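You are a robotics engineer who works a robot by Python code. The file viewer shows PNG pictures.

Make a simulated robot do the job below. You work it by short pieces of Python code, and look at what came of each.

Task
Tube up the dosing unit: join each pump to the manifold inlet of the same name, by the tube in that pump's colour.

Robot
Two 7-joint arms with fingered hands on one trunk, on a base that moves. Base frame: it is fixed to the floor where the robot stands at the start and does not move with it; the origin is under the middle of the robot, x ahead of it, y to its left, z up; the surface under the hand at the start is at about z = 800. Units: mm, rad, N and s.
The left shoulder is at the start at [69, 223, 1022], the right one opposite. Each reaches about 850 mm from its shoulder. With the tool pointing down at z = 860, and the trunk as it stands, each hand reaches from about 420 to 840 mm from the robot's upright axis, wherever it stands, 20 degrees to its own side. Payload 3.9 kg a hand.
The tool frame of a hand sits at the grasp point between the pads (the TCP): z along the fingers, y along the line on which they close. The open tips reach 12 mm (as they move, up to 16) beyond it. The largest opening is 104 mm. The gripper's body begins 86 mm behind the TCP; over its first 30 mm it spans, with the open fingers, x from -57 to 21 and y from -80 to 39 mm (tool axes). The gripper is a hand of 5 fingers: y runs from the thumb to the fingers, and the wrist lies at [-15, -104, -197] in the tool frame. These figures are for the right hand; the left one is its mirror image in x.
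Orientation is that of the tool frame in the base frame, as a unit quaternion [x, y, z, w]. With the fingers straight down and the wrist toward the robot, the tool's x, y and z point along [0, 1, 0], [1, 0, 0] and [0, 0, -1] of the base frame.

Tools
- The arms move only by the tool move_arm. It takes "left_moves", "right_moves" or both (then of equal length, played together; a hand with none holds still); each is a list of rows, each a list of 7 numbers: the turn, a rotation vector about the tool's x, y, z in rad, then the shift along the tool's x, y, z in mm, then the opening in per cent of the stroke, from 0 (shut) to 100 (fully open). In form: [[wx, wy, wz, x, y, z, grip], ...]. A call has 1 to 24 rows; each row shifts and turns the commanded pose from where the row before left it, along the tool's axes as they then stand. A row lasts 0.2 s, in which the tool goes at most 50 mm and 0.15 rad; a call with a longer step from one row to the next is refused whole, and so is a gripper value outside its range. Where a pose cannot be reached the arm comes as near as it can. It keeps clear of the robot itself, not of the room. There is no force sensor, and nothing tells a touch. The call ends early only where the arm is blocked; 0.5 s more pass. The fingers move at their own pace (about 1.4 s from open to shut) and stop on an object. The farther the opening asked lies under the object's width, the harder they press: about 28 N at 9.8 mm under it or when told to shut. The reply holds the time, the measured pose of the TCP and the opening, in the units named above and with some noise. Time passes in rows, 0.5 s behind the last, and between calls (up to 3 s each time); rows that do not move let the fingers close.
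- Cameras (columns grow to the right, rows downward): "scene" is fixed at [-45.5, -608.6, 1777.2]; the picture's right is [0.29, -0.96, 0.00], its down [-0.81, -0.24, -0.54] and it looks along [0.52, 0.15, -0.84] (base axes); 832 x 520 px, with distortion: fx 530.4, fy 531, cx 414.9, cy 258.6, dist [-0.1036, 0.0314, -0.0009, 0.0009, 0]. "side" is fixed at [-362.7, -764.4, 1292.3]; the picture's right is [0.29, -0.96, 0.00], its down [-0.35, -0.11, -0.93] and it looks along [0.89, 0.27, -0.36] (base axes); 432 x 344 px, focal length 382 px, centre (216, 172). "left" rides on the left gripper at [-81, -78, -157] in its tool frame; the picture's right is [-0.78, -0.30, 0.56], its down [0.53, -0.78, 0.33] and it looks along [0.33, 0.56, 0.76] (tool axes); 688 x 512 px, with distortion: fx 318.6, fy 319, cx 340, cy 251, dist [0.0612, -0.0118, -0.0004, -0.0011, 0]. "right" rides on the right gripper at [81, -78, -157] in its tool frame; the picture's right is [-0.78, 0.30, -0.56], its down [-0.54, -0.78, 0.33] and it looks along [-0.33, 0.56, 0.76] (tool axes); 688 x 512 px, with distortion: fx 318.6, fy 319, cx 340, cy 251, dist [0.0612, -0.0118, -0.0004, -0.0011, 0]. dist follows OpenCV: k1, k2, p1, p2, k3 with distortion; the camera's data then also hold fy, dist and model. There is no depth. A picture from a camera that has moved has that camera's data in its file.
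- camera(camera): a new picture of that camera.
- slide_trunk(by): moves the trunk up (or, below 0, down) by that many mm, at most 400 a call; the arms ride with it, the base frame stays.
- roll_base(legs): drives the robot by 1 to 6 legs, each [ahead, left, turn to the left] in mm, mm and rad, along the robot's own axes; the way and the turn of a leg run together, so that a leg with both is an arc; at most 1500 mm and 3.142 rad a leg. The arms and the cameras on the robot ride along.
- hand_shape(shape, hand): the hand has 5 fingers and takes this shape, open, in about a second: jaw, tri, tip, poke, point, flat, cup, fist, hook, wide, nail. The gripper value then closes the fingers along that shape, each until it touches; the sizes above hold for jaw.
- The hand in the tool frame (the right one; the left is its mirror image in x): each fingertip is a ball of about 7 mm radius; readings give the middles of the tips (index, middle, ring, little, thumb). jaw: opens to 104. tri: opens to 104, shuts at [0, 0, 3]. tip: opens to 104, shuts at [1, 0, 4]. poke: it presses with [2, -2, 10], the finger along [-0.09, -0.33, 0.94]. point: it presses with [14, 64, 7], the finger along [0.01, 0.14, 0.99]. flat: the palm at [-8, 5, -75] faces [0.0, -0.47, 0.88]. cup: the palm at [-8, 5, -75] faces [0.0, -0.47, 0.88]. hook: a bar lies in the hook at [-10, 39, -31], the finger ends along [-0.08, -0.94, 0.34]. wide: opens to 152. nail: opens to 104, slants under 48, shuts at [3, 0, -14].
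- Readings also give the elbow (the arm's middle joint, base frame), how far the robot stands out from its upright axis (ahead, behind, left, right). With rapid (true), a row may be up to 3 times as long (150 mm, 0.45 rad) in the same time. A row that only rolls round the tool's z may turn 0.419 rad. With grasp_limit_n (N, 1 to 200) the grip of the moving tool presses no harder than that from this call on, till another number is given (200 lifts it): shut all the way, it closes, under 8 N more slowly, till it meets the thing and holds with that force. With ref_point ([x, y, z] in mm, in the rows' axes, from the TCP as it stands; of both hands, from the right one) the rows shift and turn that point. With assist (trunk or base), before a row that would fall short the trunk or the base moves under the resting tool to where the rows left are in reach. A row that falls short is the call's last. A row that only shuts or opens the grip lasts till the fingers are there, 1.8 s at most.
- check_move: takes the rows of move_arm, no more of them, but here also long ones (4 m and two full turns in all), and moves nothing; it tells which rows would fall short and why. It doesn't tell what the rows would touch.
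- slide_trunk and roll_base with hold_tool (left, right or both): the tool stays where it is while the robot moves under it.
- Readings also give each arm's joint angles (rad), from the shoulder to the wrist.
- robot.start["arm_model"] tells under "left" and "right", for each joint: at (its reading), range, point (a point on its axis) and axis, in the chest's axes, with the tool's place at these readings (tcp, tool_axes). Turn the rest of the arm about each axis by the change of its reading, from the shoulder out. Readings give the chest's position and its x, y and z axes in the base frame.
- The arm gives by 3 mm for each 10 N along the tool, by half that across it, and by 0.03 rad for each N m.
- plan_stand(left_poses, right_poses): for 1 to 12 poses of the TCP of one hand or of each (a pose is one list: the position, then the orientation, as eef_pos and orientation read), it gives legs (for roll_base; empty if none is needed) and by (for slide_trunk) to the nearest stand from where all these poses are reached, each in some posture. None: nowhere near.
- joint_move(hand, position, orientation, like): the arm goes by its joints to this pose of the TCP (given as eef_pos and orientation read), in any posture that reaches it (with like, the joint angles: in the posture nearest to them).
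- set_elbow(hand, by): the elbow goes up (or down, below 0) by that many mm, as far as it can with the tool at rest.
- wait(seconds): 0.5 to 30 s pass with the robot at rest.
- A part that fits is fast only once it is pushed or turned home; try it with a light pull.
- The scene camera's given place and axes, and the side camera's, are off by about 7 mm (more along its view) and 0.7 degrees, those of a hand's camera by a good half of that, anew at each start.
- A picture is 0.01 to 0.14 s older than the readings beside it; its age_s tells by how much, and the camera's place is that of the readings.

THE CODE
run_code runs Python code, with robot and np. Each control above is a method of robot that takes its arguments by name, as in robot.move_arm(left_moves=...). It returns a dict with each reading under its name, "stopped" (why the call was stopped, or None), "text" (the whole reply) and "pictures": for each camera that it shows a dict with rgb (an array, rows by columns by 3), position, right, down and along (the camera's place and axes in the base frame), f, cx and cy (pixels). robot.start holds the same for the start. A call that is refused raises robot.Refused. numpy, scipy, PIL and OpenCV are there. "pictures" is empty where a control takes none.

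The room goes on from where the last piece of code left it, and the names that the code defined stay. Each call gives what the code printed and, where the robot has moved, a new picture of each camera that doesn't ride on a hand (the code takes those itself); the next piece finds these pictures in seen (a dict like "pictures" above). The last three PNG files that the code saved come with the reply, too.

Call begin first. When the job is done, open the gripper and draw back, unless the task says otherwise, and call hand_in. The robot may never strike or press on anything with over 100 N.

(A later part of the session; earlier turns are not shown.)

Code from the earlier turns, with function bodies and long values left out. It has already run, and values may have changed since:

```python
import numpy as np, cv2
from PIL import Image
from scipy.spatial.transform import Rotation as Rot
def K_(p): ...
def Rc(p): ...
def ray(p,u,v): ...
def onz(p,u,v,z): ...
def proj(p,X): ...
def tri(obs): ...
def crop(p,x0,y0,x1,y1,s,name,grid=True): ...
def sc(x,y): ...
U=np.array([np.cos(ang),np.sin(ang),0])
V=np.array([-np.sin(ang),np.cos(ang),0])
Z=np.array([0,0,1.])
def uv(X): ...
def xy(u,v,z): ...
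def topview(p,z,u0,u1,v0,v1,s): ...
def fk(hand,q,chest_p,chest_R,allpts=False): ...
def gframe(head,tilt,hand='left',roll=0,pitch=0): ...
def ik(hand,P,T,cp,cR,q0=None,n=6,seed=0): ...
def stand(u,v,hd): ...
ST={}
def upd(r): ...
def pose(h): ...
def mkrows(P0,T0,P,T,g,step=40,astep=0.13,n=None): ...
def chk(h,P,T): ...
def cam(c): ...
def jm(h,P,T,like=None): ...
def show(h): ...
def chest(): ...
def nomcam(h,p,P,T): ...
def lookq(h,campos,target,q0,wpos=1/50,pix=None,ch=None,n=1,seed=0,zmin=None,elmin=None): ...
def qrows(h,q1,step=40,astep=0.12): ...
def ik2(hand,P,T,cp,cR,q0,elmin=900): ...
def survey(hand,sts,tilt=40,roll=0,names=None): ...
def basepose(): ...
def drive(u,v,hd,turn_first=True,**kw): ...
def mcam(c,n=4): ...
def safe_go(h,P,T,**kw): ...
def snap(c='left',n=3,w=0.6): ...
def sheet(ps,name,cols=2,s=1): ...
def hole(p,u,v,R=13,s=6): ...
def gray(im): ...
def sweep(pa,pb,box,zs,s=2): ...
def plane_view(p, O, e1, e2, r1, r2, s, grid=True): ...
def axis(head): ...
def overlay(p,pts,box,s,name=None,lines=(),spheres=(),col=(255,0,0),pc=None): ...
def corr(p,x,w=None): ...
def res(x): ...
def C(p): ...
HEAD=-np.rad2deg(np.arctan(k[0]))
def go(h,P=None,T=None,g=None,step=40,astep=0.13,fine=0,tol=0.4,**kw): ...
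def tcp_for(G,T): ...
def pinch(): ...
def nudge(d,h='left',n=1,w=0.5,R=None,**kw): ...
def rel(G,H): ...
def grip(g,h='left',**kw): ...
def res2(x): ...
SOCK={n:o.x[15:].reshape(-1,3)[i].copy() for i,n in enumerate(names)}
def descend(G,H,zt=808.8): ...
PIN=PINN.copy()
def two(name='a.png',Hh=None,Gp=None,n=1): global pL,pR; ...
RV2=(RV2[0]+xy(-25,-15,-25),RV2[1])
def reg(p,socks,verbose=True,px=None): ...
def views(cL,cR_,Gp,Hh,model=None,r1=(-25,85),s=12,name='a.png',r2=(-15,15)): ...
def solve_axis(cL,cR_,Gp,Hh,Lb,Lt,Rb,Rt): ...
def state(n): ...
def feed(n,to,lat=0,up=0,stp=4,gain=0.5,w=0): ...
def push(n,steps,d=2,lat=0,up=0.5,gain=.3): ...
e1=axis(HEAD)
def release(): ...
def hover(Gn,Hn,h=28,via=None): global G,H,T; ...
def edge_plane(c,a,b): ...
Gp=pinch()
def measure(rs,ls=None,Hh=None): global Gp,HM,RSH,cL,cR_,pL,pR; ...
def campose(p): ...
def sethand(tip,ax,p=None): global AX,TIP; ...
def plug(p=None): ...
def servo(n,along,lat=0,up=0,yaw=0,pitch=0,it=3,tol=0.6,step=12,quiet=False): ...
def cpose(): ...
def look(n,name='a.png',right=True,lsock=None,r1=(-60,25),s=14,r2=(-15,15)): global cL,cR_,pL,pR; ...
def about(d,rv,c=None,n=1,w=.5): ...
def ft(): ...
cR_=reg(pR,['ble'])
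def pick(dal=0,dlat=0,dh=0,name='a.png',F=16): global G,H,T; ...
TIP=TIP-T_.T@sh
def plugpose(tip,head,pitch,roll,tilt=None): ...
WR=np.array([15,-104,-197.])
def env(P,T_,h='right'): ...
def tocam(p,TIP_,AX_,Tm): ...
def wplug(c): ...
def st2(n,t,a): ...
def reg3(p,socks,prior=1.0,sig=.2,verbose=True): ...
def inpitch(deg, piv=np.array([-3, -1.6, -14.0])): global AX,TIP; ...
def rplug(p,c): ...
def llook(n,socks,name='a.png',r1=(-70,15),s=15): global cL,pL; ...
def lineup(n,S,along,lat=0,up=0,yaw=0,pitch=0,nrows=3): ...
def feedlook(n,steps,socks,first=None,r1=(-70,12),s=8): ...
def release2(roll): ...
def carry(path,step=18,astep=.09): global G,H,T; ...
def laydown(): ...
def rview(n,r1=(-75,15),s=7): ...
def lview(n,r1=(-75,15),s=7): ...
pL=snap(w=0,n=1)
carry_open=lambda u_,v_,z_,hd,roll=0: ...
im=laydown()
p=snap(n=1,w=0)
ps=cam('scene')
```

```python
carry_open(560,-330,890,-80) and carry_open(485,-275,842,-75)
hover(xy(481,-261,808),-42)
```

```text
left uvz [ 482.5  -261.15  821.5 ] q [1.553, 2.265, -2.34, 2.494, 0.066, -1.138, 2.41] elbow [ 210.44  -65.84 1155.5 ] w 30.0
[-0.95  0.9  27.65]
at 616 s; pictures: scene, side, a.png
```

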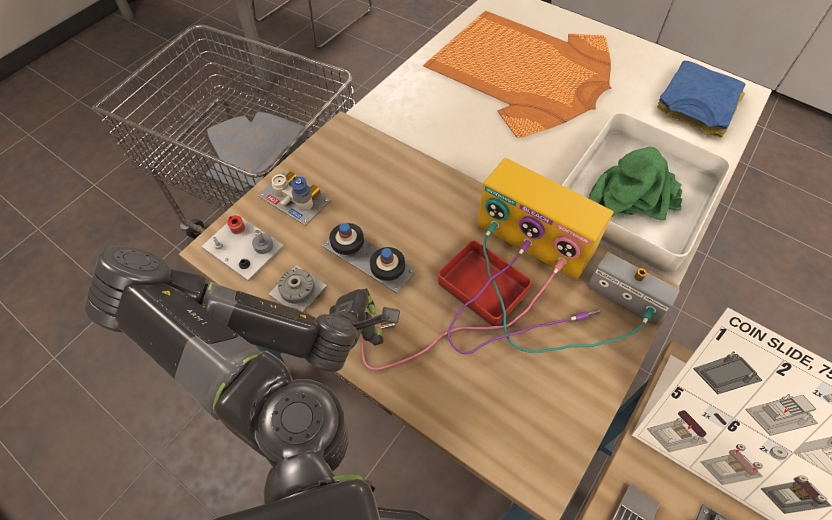

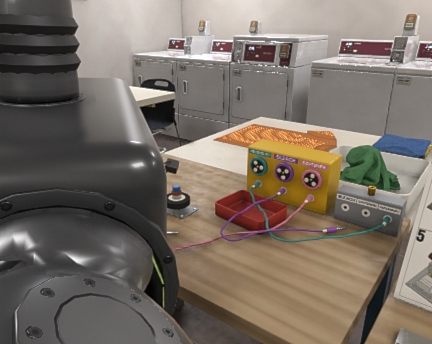

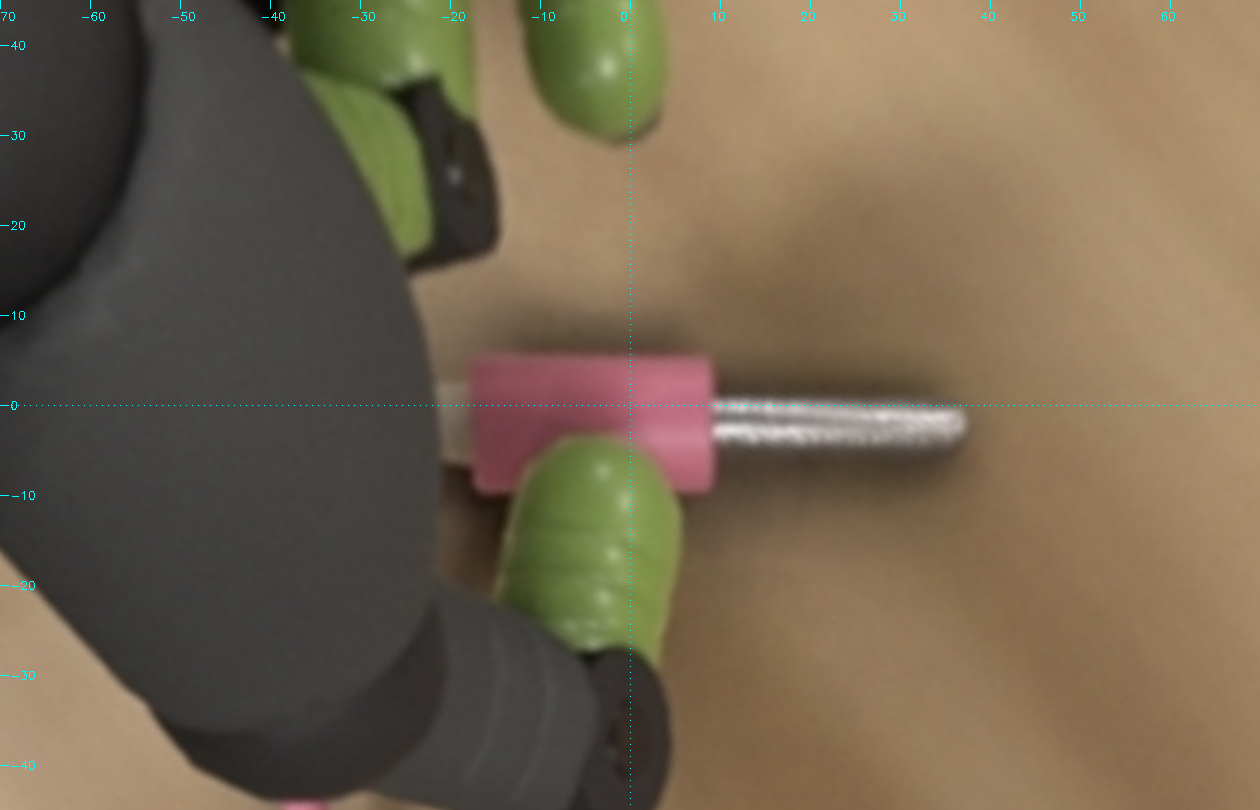

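```python
pick(-6,-2.1,0)
```

```text
[ 2.2  -0.89  4.03]
[ 0.87 -0.09  0.61] 30.5 [-1.4, 22.1, -14.7] [-2.0, -23.7, -14.8]
grip 0 10.5 [-3.9, 10.3, -13.3] [-3.8, -14.8, -15.6]
[ 1.98  0.03 -0.84] 8.5 [-2.9, 10.1, -13.3] [-3.5, -14.6, -14.4]
[ 0.65  0.38 13.53] 10.0 [-2.9, 10.1, -13.3] [-2.0, -14.3, -14.4]
grip 0 7.6 [-2.9, 10.1, -13.3] [-2.7, -14.3, -15.1]
7.6 [-2.9, 10.1, -13.3] [-2.7, -14.3, -15.1]
at 625 s; pictures: scene, side, a.png
```

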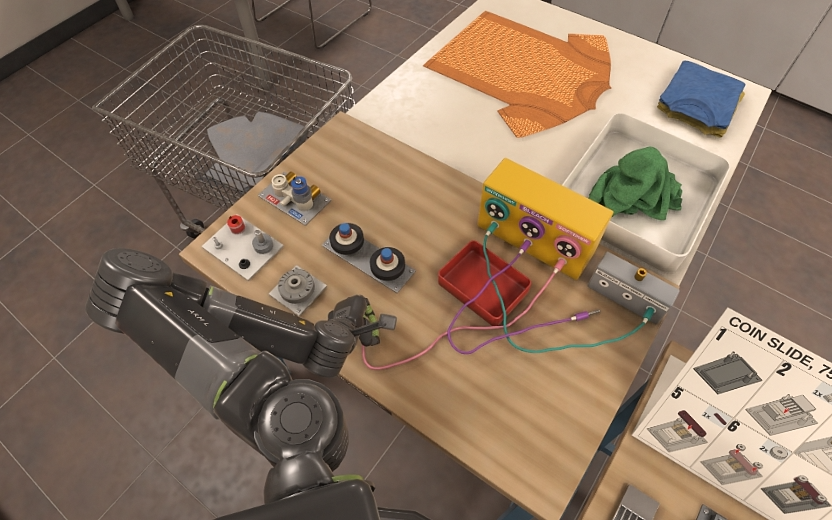

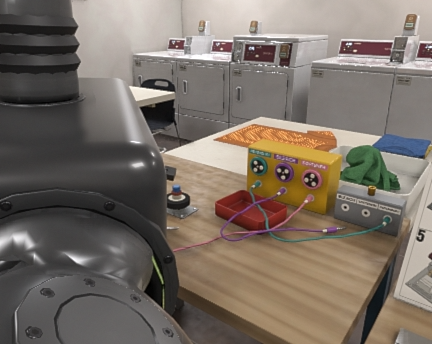

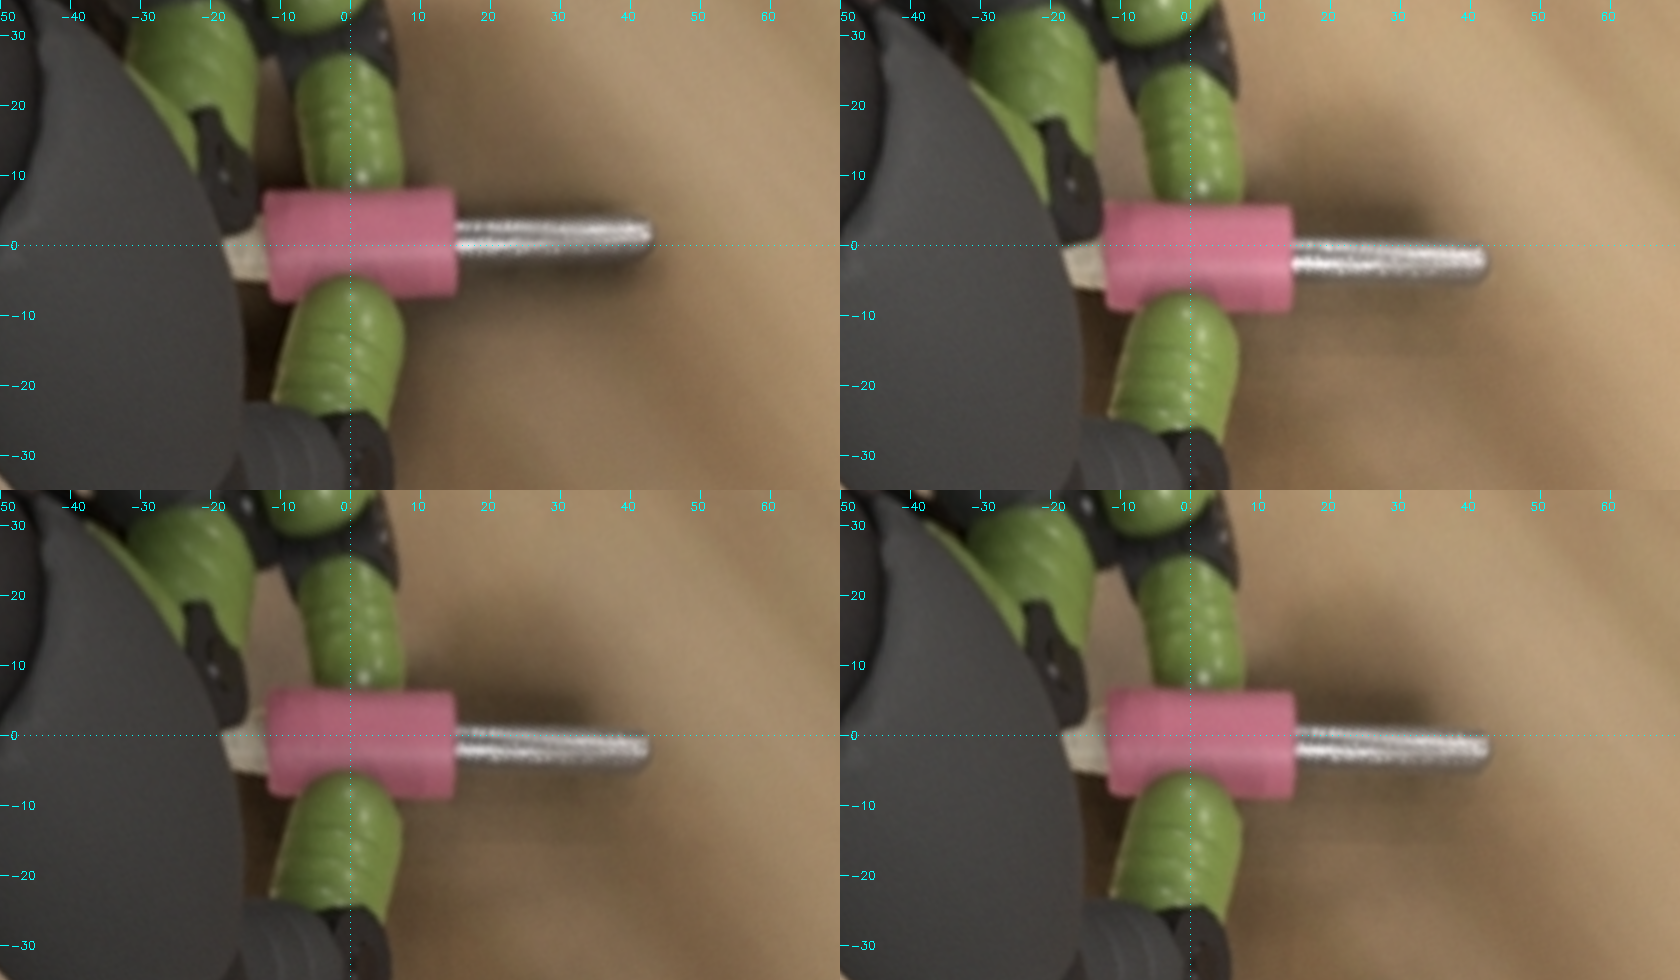

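```python
carry([(465,-260,835,-85),(425,-320,838,-122),(405,-430,838,-135),(410,-550,838,-130)])
upd(robot.wait(seconds=.6));p=snap(n=1,w=0);Image.fromarray(p['rgb']).save('b.png')
```

```text
[ 463.49 -259.09  834.65] 7.6
[ 425.98 -319.52  837.75] 7.0
[ 404.81 -433.16  841.15] 7.0
[ 408.74 -548.95  835.85] 6.9
at 635 s; pictures: scene, side, b.png
```

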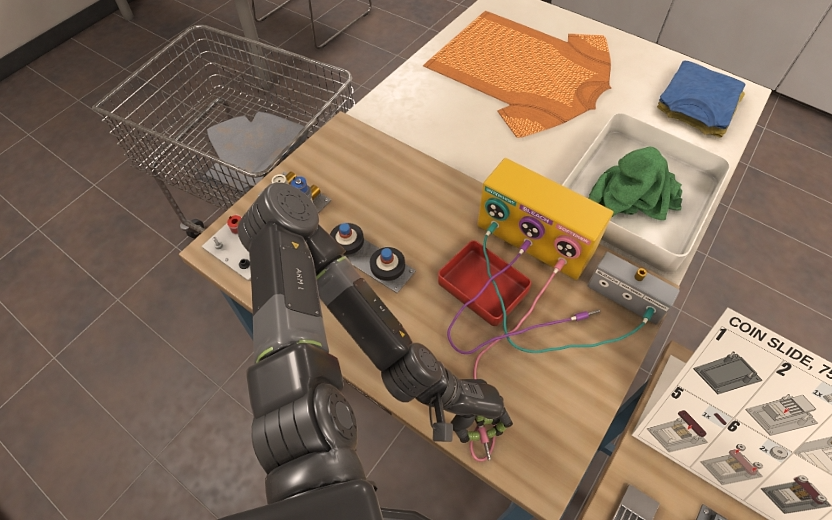

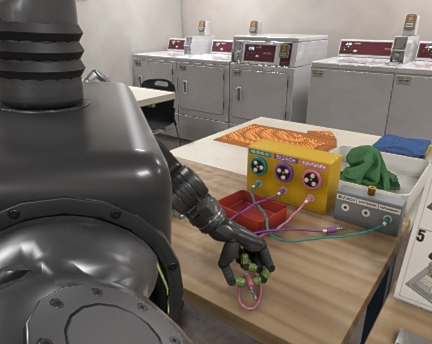

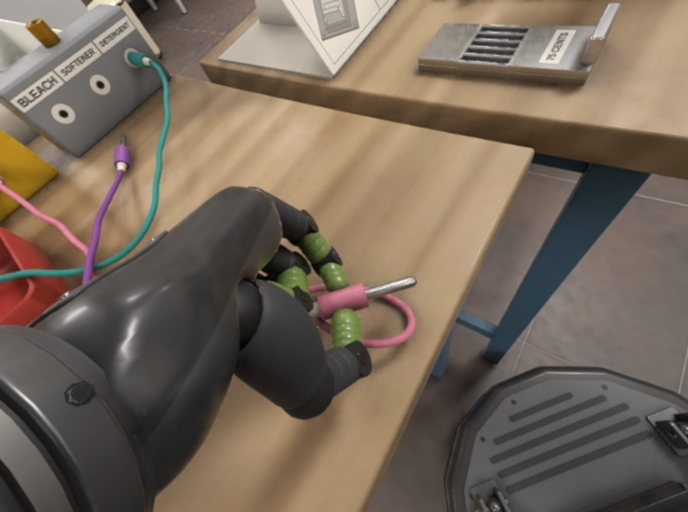

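```python
carry([(430,-620,850,-120),(480,-660,880,-95),(540,-670,915,-70)])
upd(robot.wait(seconds=1));p=snap(n=1,w=0);Image.fromarray(p['rgb']).save('b.png')
crop(cam('side'),200,170,400,320,5,'a.png')
```

```text
[ 429.51 -620.1   850.23] 6.9
[ 482.37 -659.35  878.46] 6.8
[ 538.72 -669.63  914.85] 6.8
at 644 s; pictures: scene, side, b.png, a.png
```

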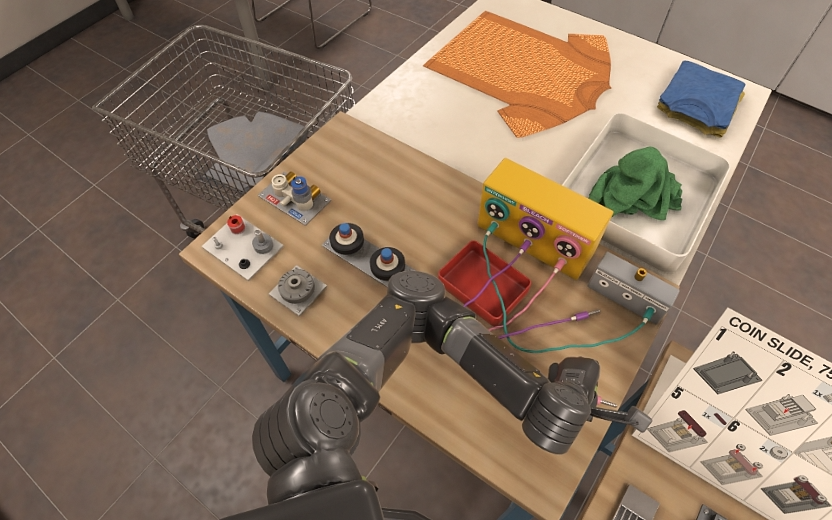

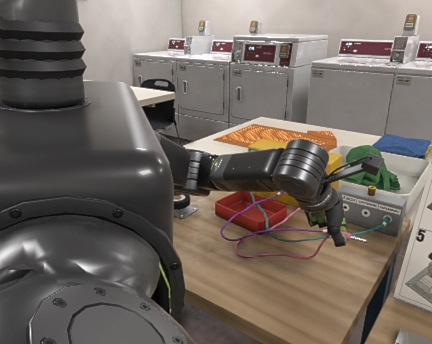

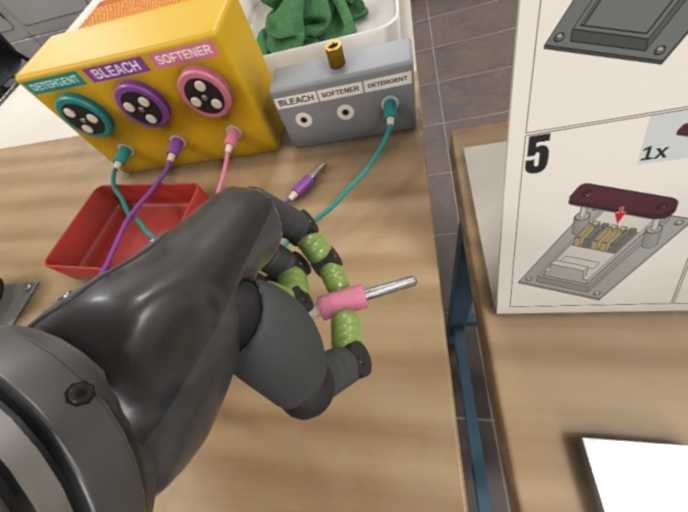

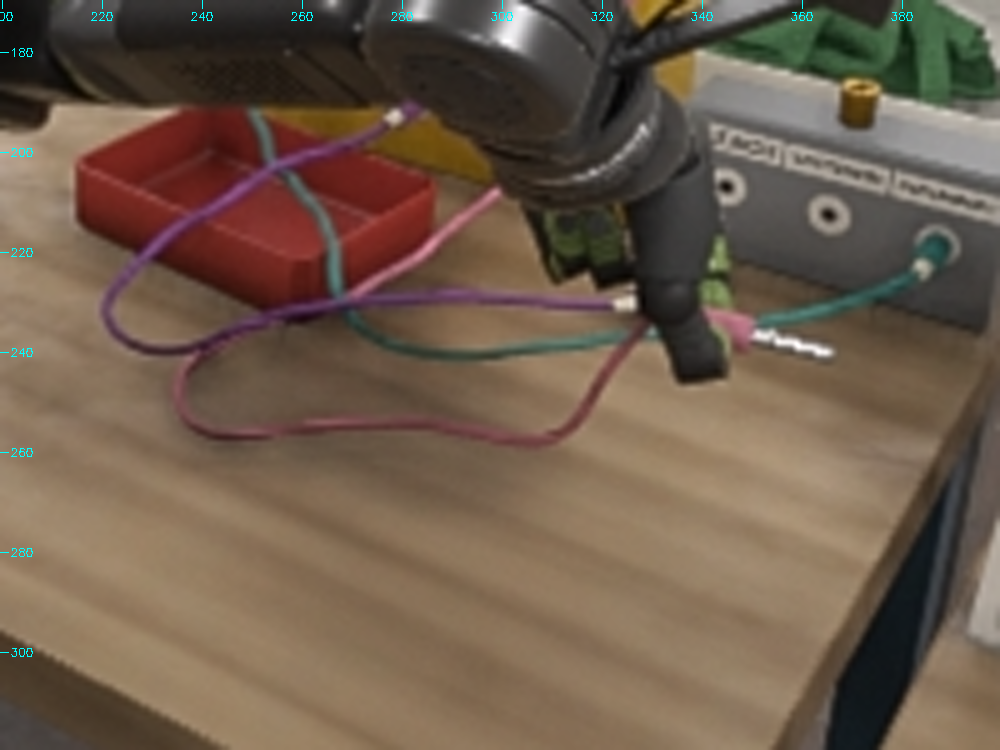

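```python
carry([(620,-645,915,-45,-10),(705,-625,885,-22,-22)])
RV5=(RV2[0]-50*U+30*V-15*Z,RV2[1])
safe_go('right',xy(440,-720,960),RV2[1]);safe_go('right',*RV5,step=25);show('right');show('left')
pR=snap('right',n=1);print([proj(C(pR),SOCK[n]) for n in ('m1','m2')])
measure(['m1'],ls=['m1','m2'])
```

```text
[ 620.34 -644.41  917.22] 6.8
[ 703.24 -625.56  883.19] 6.8
go: off by [0.95 4.3  3.2 ] mm 0.3 deg
right uvz [ 482.54 -662.35  919.5 ] q [0.902, 0.248, -1.283, 1.333, 2.414, -0.754, 1.377] elbow [  82.5  -943.39  944.2 ] w 12.5
left uvz [ 703.82 -630.89  868.7 ] q [0.857, 0.663, -0.609, 1.569, 0.511, -1.887, 2.4] elbow [ 482.31 -370.19  983.4 ] w 6.8
[array([133.27,  17.4 ]), array([ 89.1 , -43.91])]
left m1 px err [-0.27 -0.26] shift [ 0.01 -0.28 -0.05] area 35.6
left m2 px err [-0.5 -0.8] shift [-0.17 -0.63 -0.04] area 40.2
right m1 px err [ 1.16 -0.94] shift [0.24 0.13 1.39] area 62.1
at 651 s; pictures: scene, side, a.png, b.png
```

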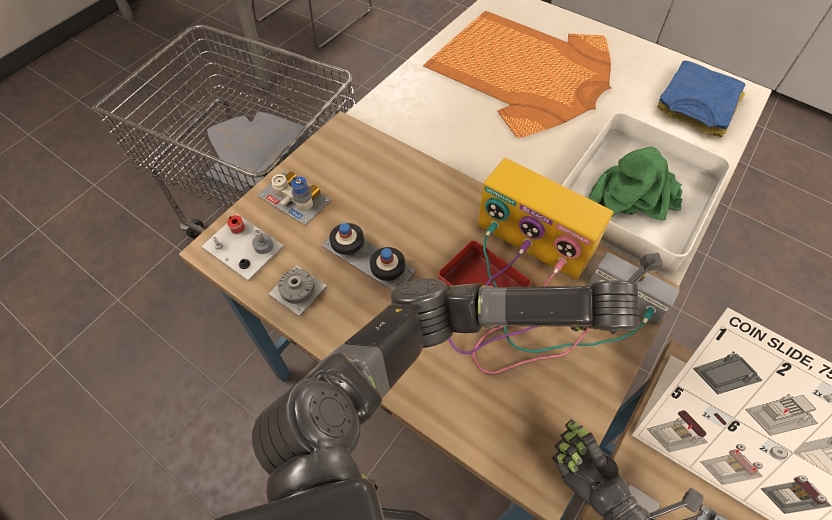

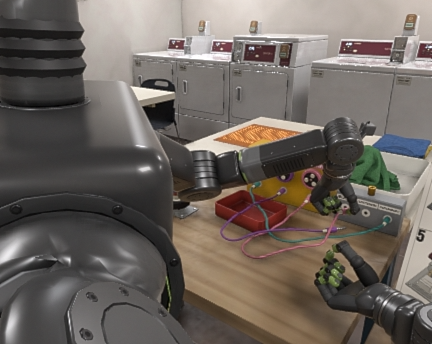

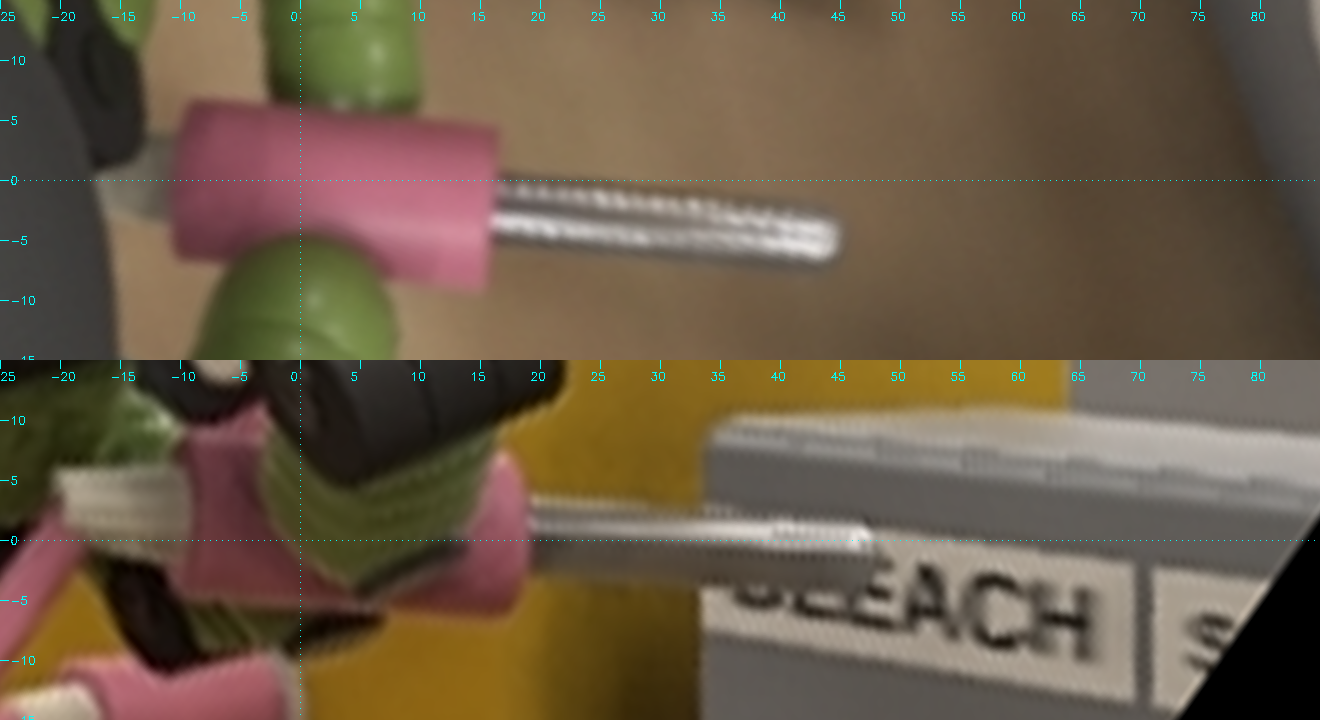

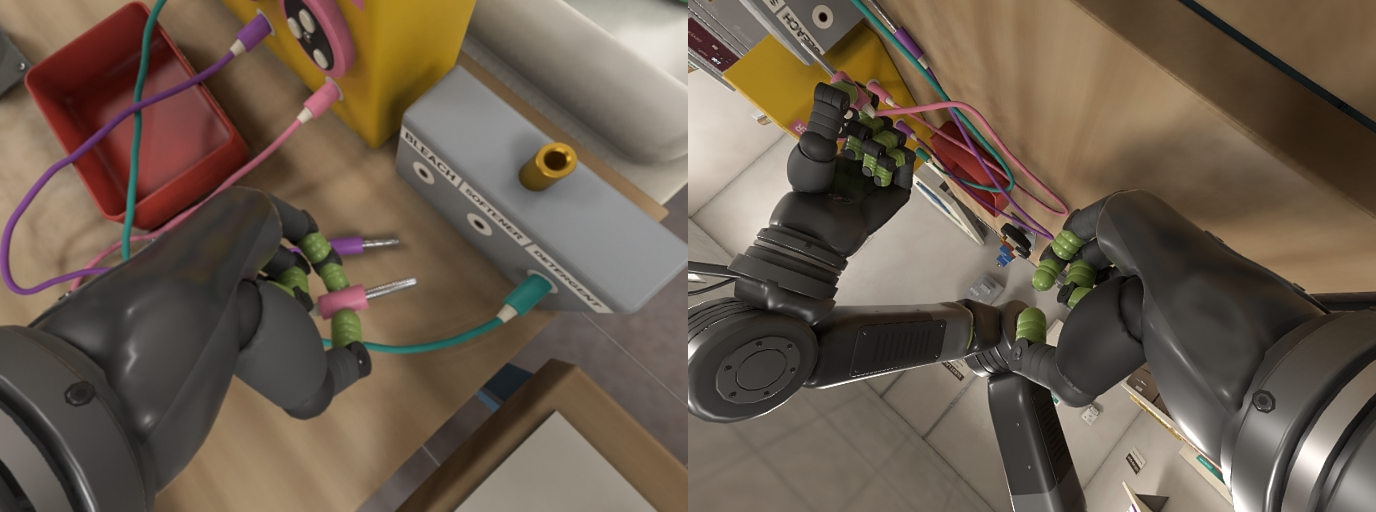

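```python
cL=reg3(pL,['m1','m2'])
cLr=reg(pL,['m1','m2'],verbose=False)
t,ax=solve_axis(cLr,cR_,Gp,HM,(-8,-0.2),(45.2,-5.2),(-10,2.3),(48,-1.1));sethand(t,ax)
P_,T_=campose(pL);sh=np.array(cL['position'])-np.array(C(pL)['position']);TIP=TIP-T_.T@sh;print(TIP,uv(t),uv(ax))
pREF=pL;TIP0,AX0=TIP.copy(),AX.copy()
upd(robot.set_elbow(hand='left',by=50));show('left')
for al in (-22,33):
    P1,T1=plugpose(SOCK['m2']+al*e1,HEAD,0,-27);print('wrist',uv(P1+T1@WR),'pinch',uv(P1+T1@PIN))
P1,T1=plugpose(SOCK['m2']-40*e1+18*Z,HEAD,0,-27);safe_go('left',P1,T1,step=12,astep=.06)
P1,T1=plugpose(SOCK['m2']-20*e1,HEAD,0,-27);safe_go('left',P1,T1,step=8,astep=.06)
upd(robot.wait(seconds=.5));show('left')
S,im0=llook('m2',['m1','m2'],r1=(-80,10),s=14)
pR=snap('right',w=0,n=2);Image.fromarray(np.hstack([pL['rgb'],pR['rgb']])).save('b.png')
```

```text
reg3 shift [-0.24 -0.47  0.26] prior [-0.66 -0.24 -0.13]
TIP [-43.12  -5.66   4.76] AX [-0.898, -0.071, 0.435]
[-43.15  -5.07   4.81] [ 743.9  -646.84  881.3 ] [ 0.89 -0.46 -0.05]
left uvz [ 704.83 -631.4   869.8 ] q [1.049, 0.805, -0.956, 1.571, 0.756, -1.759, 2.581] elbow [ 506.48 -347.81 1034.3 ] w 6.1
wrist [ 650.34 -672.12 1030.41] pinch [ 739.24 -647.27  840.38]
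wrist [ 705.33 -673.3  1030.41] pinch [ 794.23 -648.45  840.38]
left uvz [ 743.91 -652.23  829.3 ] q [1.056, 0.613, -0.934, 1.246, 0.653, -1.723, 2.929] elbow [ 502.71 -405.87 1013.8 ] w 6.2
reg3 shift [-0.52 -1.3   0.27] prior [-0.56 -0.5   0.26]
rstate [-20.08   1.01   1.31   0.02   0.24] state [-20.13   1.81   1.3    0.02   0.24] (6.2, [-5.2, 8.8, -13.3], [-2.1, -14.2, -14.5])
at 657 s; pictures: scene, side, a.png, b.png
```

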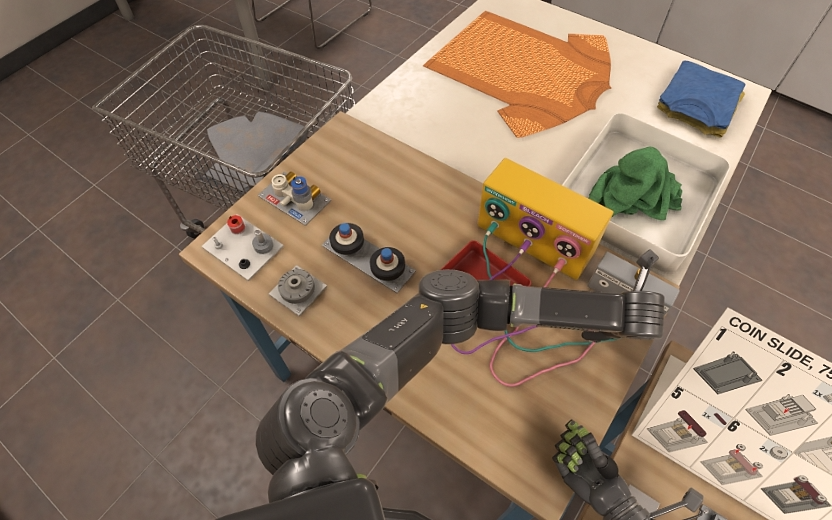

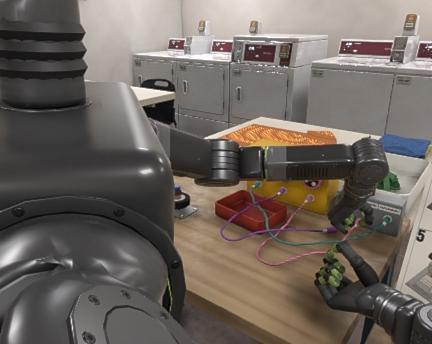

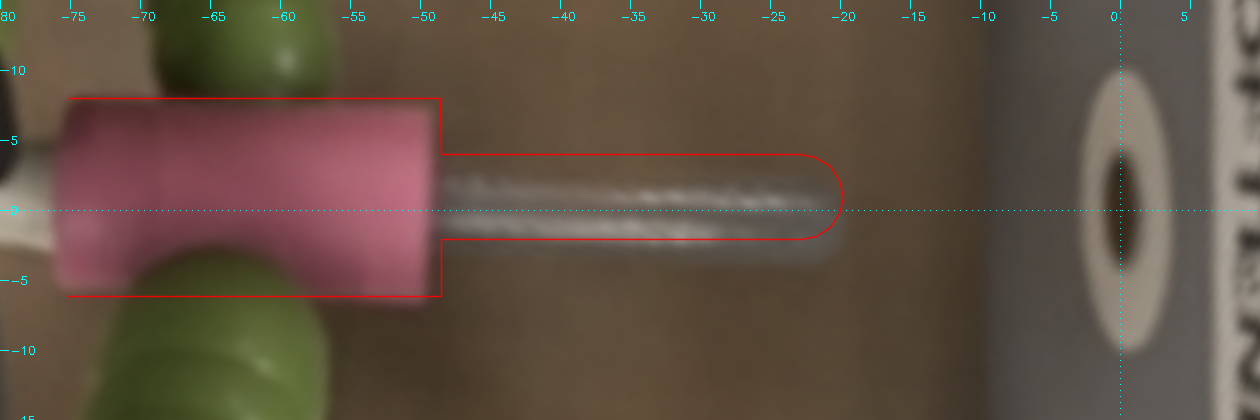

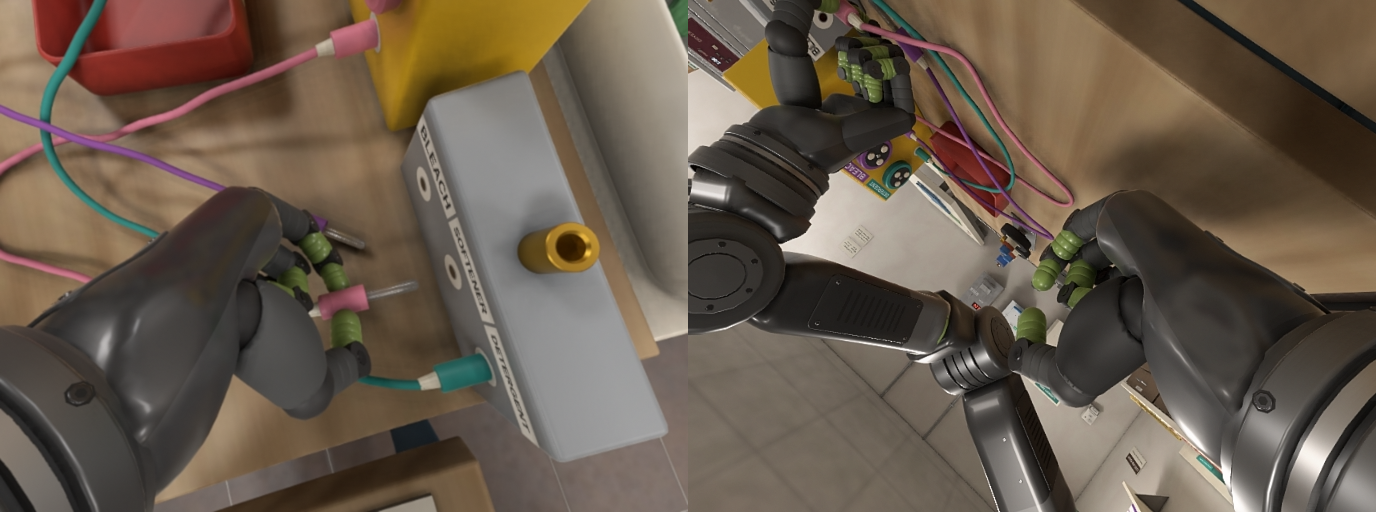

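```python
q0=np.array(ST['right_joint angles']);opts=[]
for cp_,pix,zm in [((485,-850,865),(200,120),915),((485,-850,865),(170,200),915),((485,-850,865),(300,90),915),((470,-860,868),(200,120),930),((470,-860,868),(140,120),930)]:
    q,P,T_=lookq('right',xy(*cp_),SOCK['m2']-15*e1,q0,zmin=zm,pix=pix,wpos=1/10,n=2)
    print('  env',env(P,T_),chk('right',P,T_)['text'][:40].replace('\n',' '),'turn',round(np.rad2deg(Rot.from_matrix(T_@pose('right')[1].T).magnitude())));opts.append((P,T_))
print('left env',env(*pose('left'),'left'))
Image.fromarray(topview(seen['scene'],805,300,700,-1050,-650,2)).save('a.png')
```

```text
cost 0.06 q [0.62, 0.01, -0.88, 1.25, 2.0, -0.62, 1.76] tcp [ 557.28 -677.01  914.97] cam [ 484.96 -850.01  865.05] elbow [  84.03 -850.09  882.07] wrist [ 384.83 -814.04  876.52]
  env (array([ 415.96, -790.16,  810.27]), array([ 583.69, -616.87,  941.76])) every row is in reach right fingertips a turn 28
cost 0.09 q [0.87, 0.12, -1.18, 1.3, 2.06, -0.46, 2.4] tcp [ 575.88 -686.01  914.86] cam [ 485.   -850.04  865.  ] elbow [ 108.87 -911.04  933.03] wrist [ 398.04 -821.42  920.47]
  env (array([ 443.91, -798.68,  826.56]), array([ 598.  , -621.25,  972.05])) every row is in reach right fingertips a turn 47
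cost 0.09 q [0.56, -0.1, -0.74, 1.24, 2.13, -0.44, 1.73] tcp [ 591.52 -720.3   962.35] cam [ 484.94 -850.04  865.07] elbow [  92.69 -811.67  874.65] wrist [ 395.03 -796.63  887.77]
  env (array([ 441.68, -802.07,  847.82]), array([ 619.37, -641.45,  999.57])) every row is in reach right fingertips a turn 48
cost 0.06 q [0.61, 0.07, -0.88, 1.34, 1.99, -0.59, 1.94] tcp [ 547.65 -693.32  929.95] cam [ 469.97 -860.01  868.04] elbow [  71.04 -864.45  881.17] wrist [ 371.33 -824.96  890.27]
  env (array([ 406.06, -804.21,  823.86]), array([ 573.53, -629.39,  963.2 ])) every row is in reach right fingertips a turn 33
cost 0.06 q [0.65, 0.11, -0.9, 1.36, 2.0, -0.71, 2.07] tcp [ 531.59 -686.73  929.93] cam [ 469.98 -860.01  868.03] elbow [  70.12 -879.74  888.08] wrist [ 370.05 -838.33  899.65]
  env (array([ 398.66, -807.13,  826.78]), array([ 557.31, -626.63,  967.45])) every row is in reach right fingertips a turn 33
left env (array([ 640.38, -702.63,  795.71]), array([ 770.6 , -566.5 ,  968.05]))
at 657 s; pictures: scene, side, a.png
```

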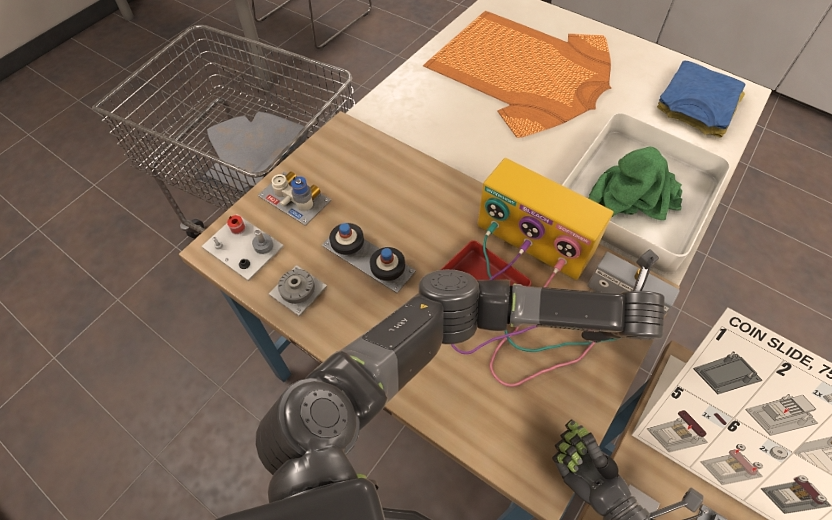

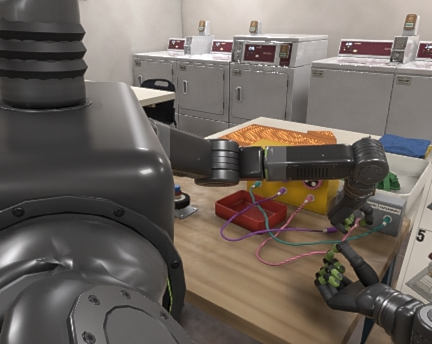

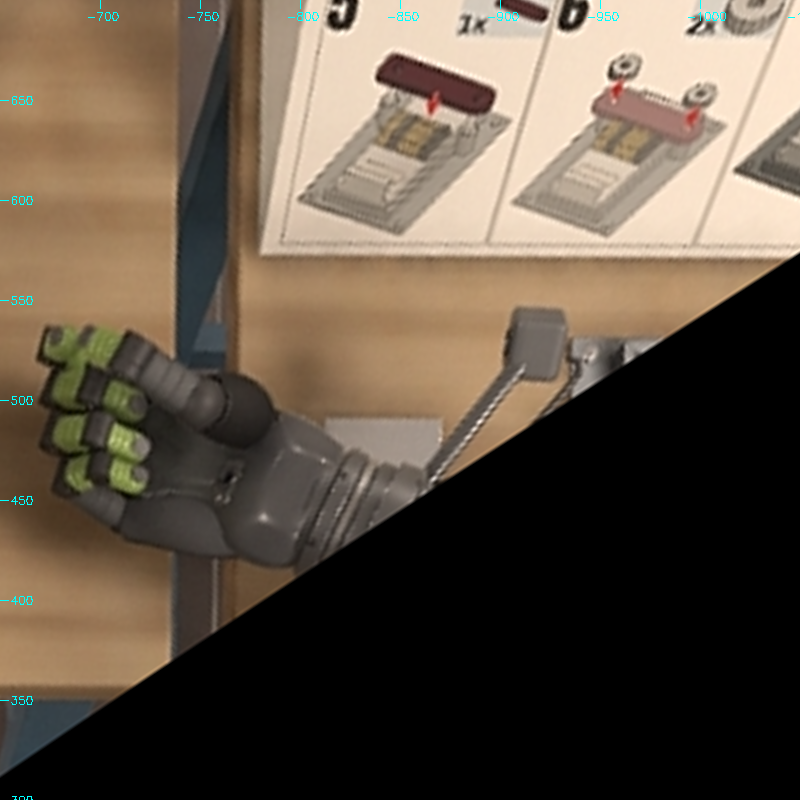

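```python
q,P,T_=lookq('right',xy(480,-855,898),SOCK['m2']-15*e1,q0,zmin=935,pix=(170,130),wpos=1/10,n=1)
print(env(P,T_));RV6=(P,T_)
safe_go('right',P,T_,step=20,astep=.1);show('right')
about(0*Z,-Z*np.deg2rad(18),n=5)
Tq=pose('left')[1];H=HEAD-18
pR=snap('right',n=1);print([proj(C(pR),SOCK[n]) for n in ('m1','m2')])
measure(['m2'],ls=['m1','m2'],Hh=HEAD-18)
```

```text
cost 0.06 q [0.79, 0.14, -1.08, 1.39, 1.93, -0.53, 2.17] tcp [ 550.56 -678.08  934.92] cam [ 479.99 -855.03  898.01] elbow [  89.99 -906.42  915.82] wrist [ 381.39 -824.01  925.8 ]
(array([ 414.19, -795.5 ,  838.67]), array([ 576.06, -619.99,  976.14]))
right uvz [ 549.54 -678.11  934.2 ] q [0.972, 0.216, -1.37, 1.398, 2.436, -0.34, 1.881] elbow [ 103.46 -944.32  963.5 ] w 12.5
[array([203.52, 151.1 ]), array([162.63, 129.81])]
left m1 px err [0.29 0.58] shift [0.04 0.36 0.1 ] area 40.8
left m2 px err [ 0.34 -0.05] shift [-0.15  0.1  -0.05] area 45.3
right m2 px err [ 1.51 -3.42] shift [0.66 0.01 3.67] area 4.9
at 662 s; pictures: scene, side, a.png, b.png
```

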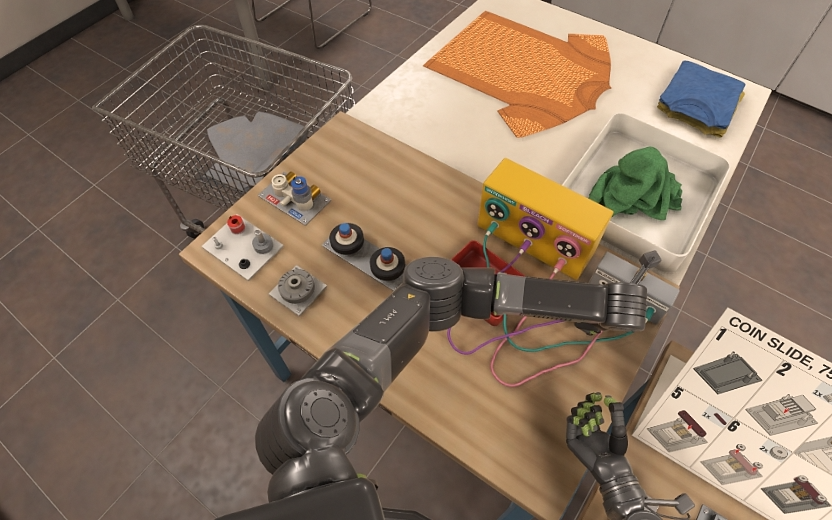

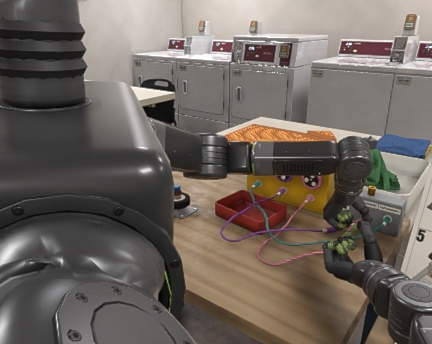

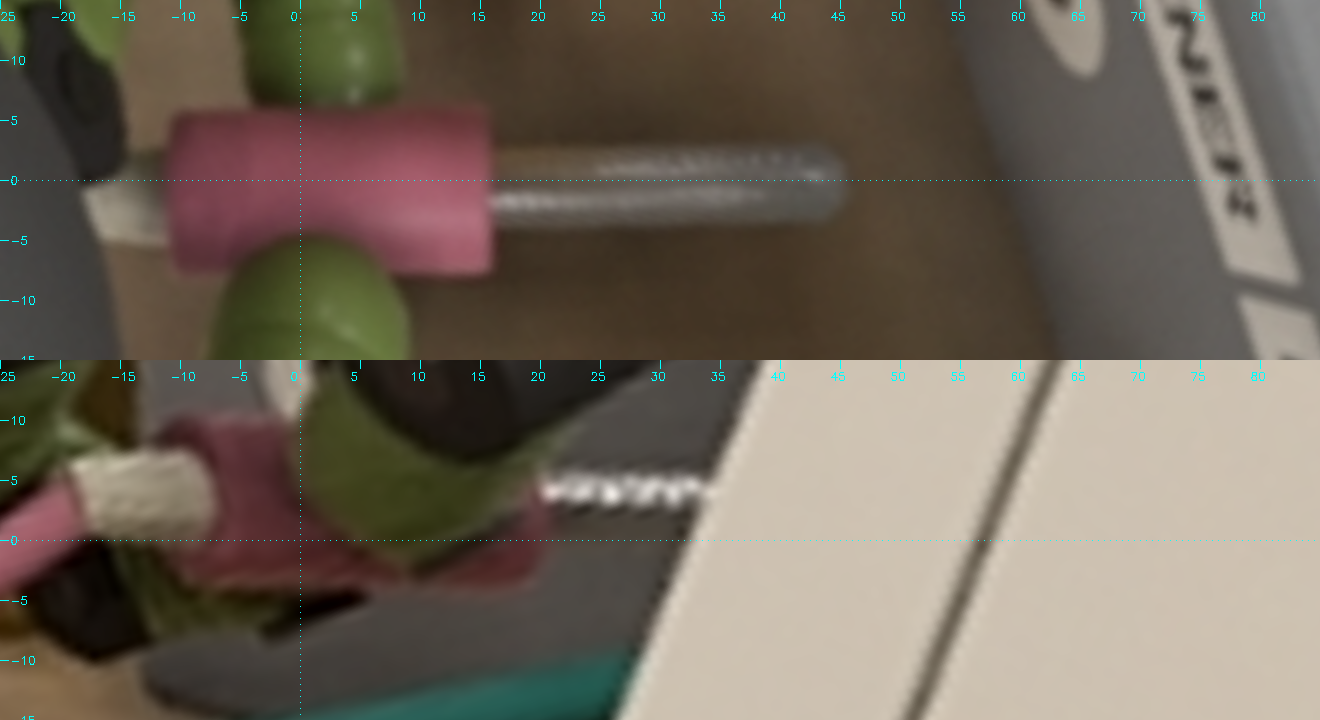

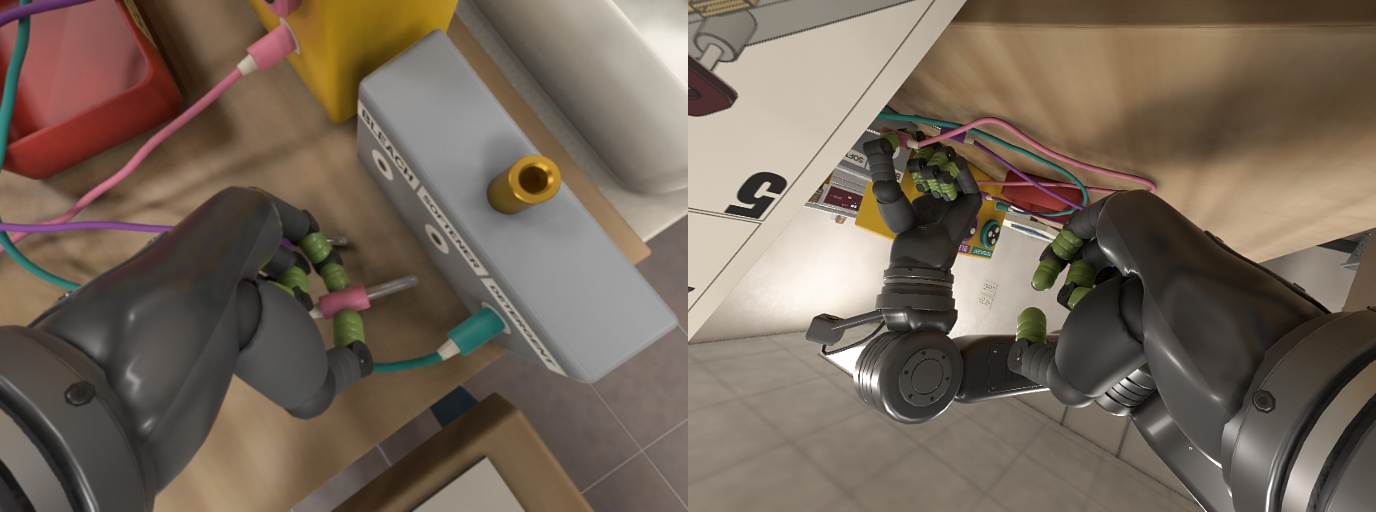

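```python
nudge(22*V+3*Z,h='right',n=2,w=.8);show('right')
pL=snap(w=0,n=2);pR=snap('right',w=0,n=3);cR_=C(pR);cL=reg3(pL,['m1','m2'])
x,y=proj(cR_,SOCK['m2']);print(x,y,proj(cR_,SOCK['m3']-35*e1),proj(cR_,SOCK['m1']));crop(pR,x-55,y-45,x+85,y+45,9,'b.png')
m=rplug(pL,cL);print(st2('m2',*m))
o=views(cL,cR_,pinch(),HEAD-18,m)
```

```text
right uvz [ 548.98 -657.11  938.9 ] q [0.986, 0.19, -1.407, 1.422, 2.423, -0.283, 1.913] elbow [ 109.34 -944.58  964.6 ] w 12.5
reg3 shift [-0.04  0.29 -0.18] prior [-0.1  -0.21 -0.58]
143.54698685324598 113.93895020022097 [107.12  85.28] [189.54 138.86]
[-21.93 -12.59   0.04 -18.09  -0.04]
at 663 s; pictures: scene, side, b.png, a.png
```

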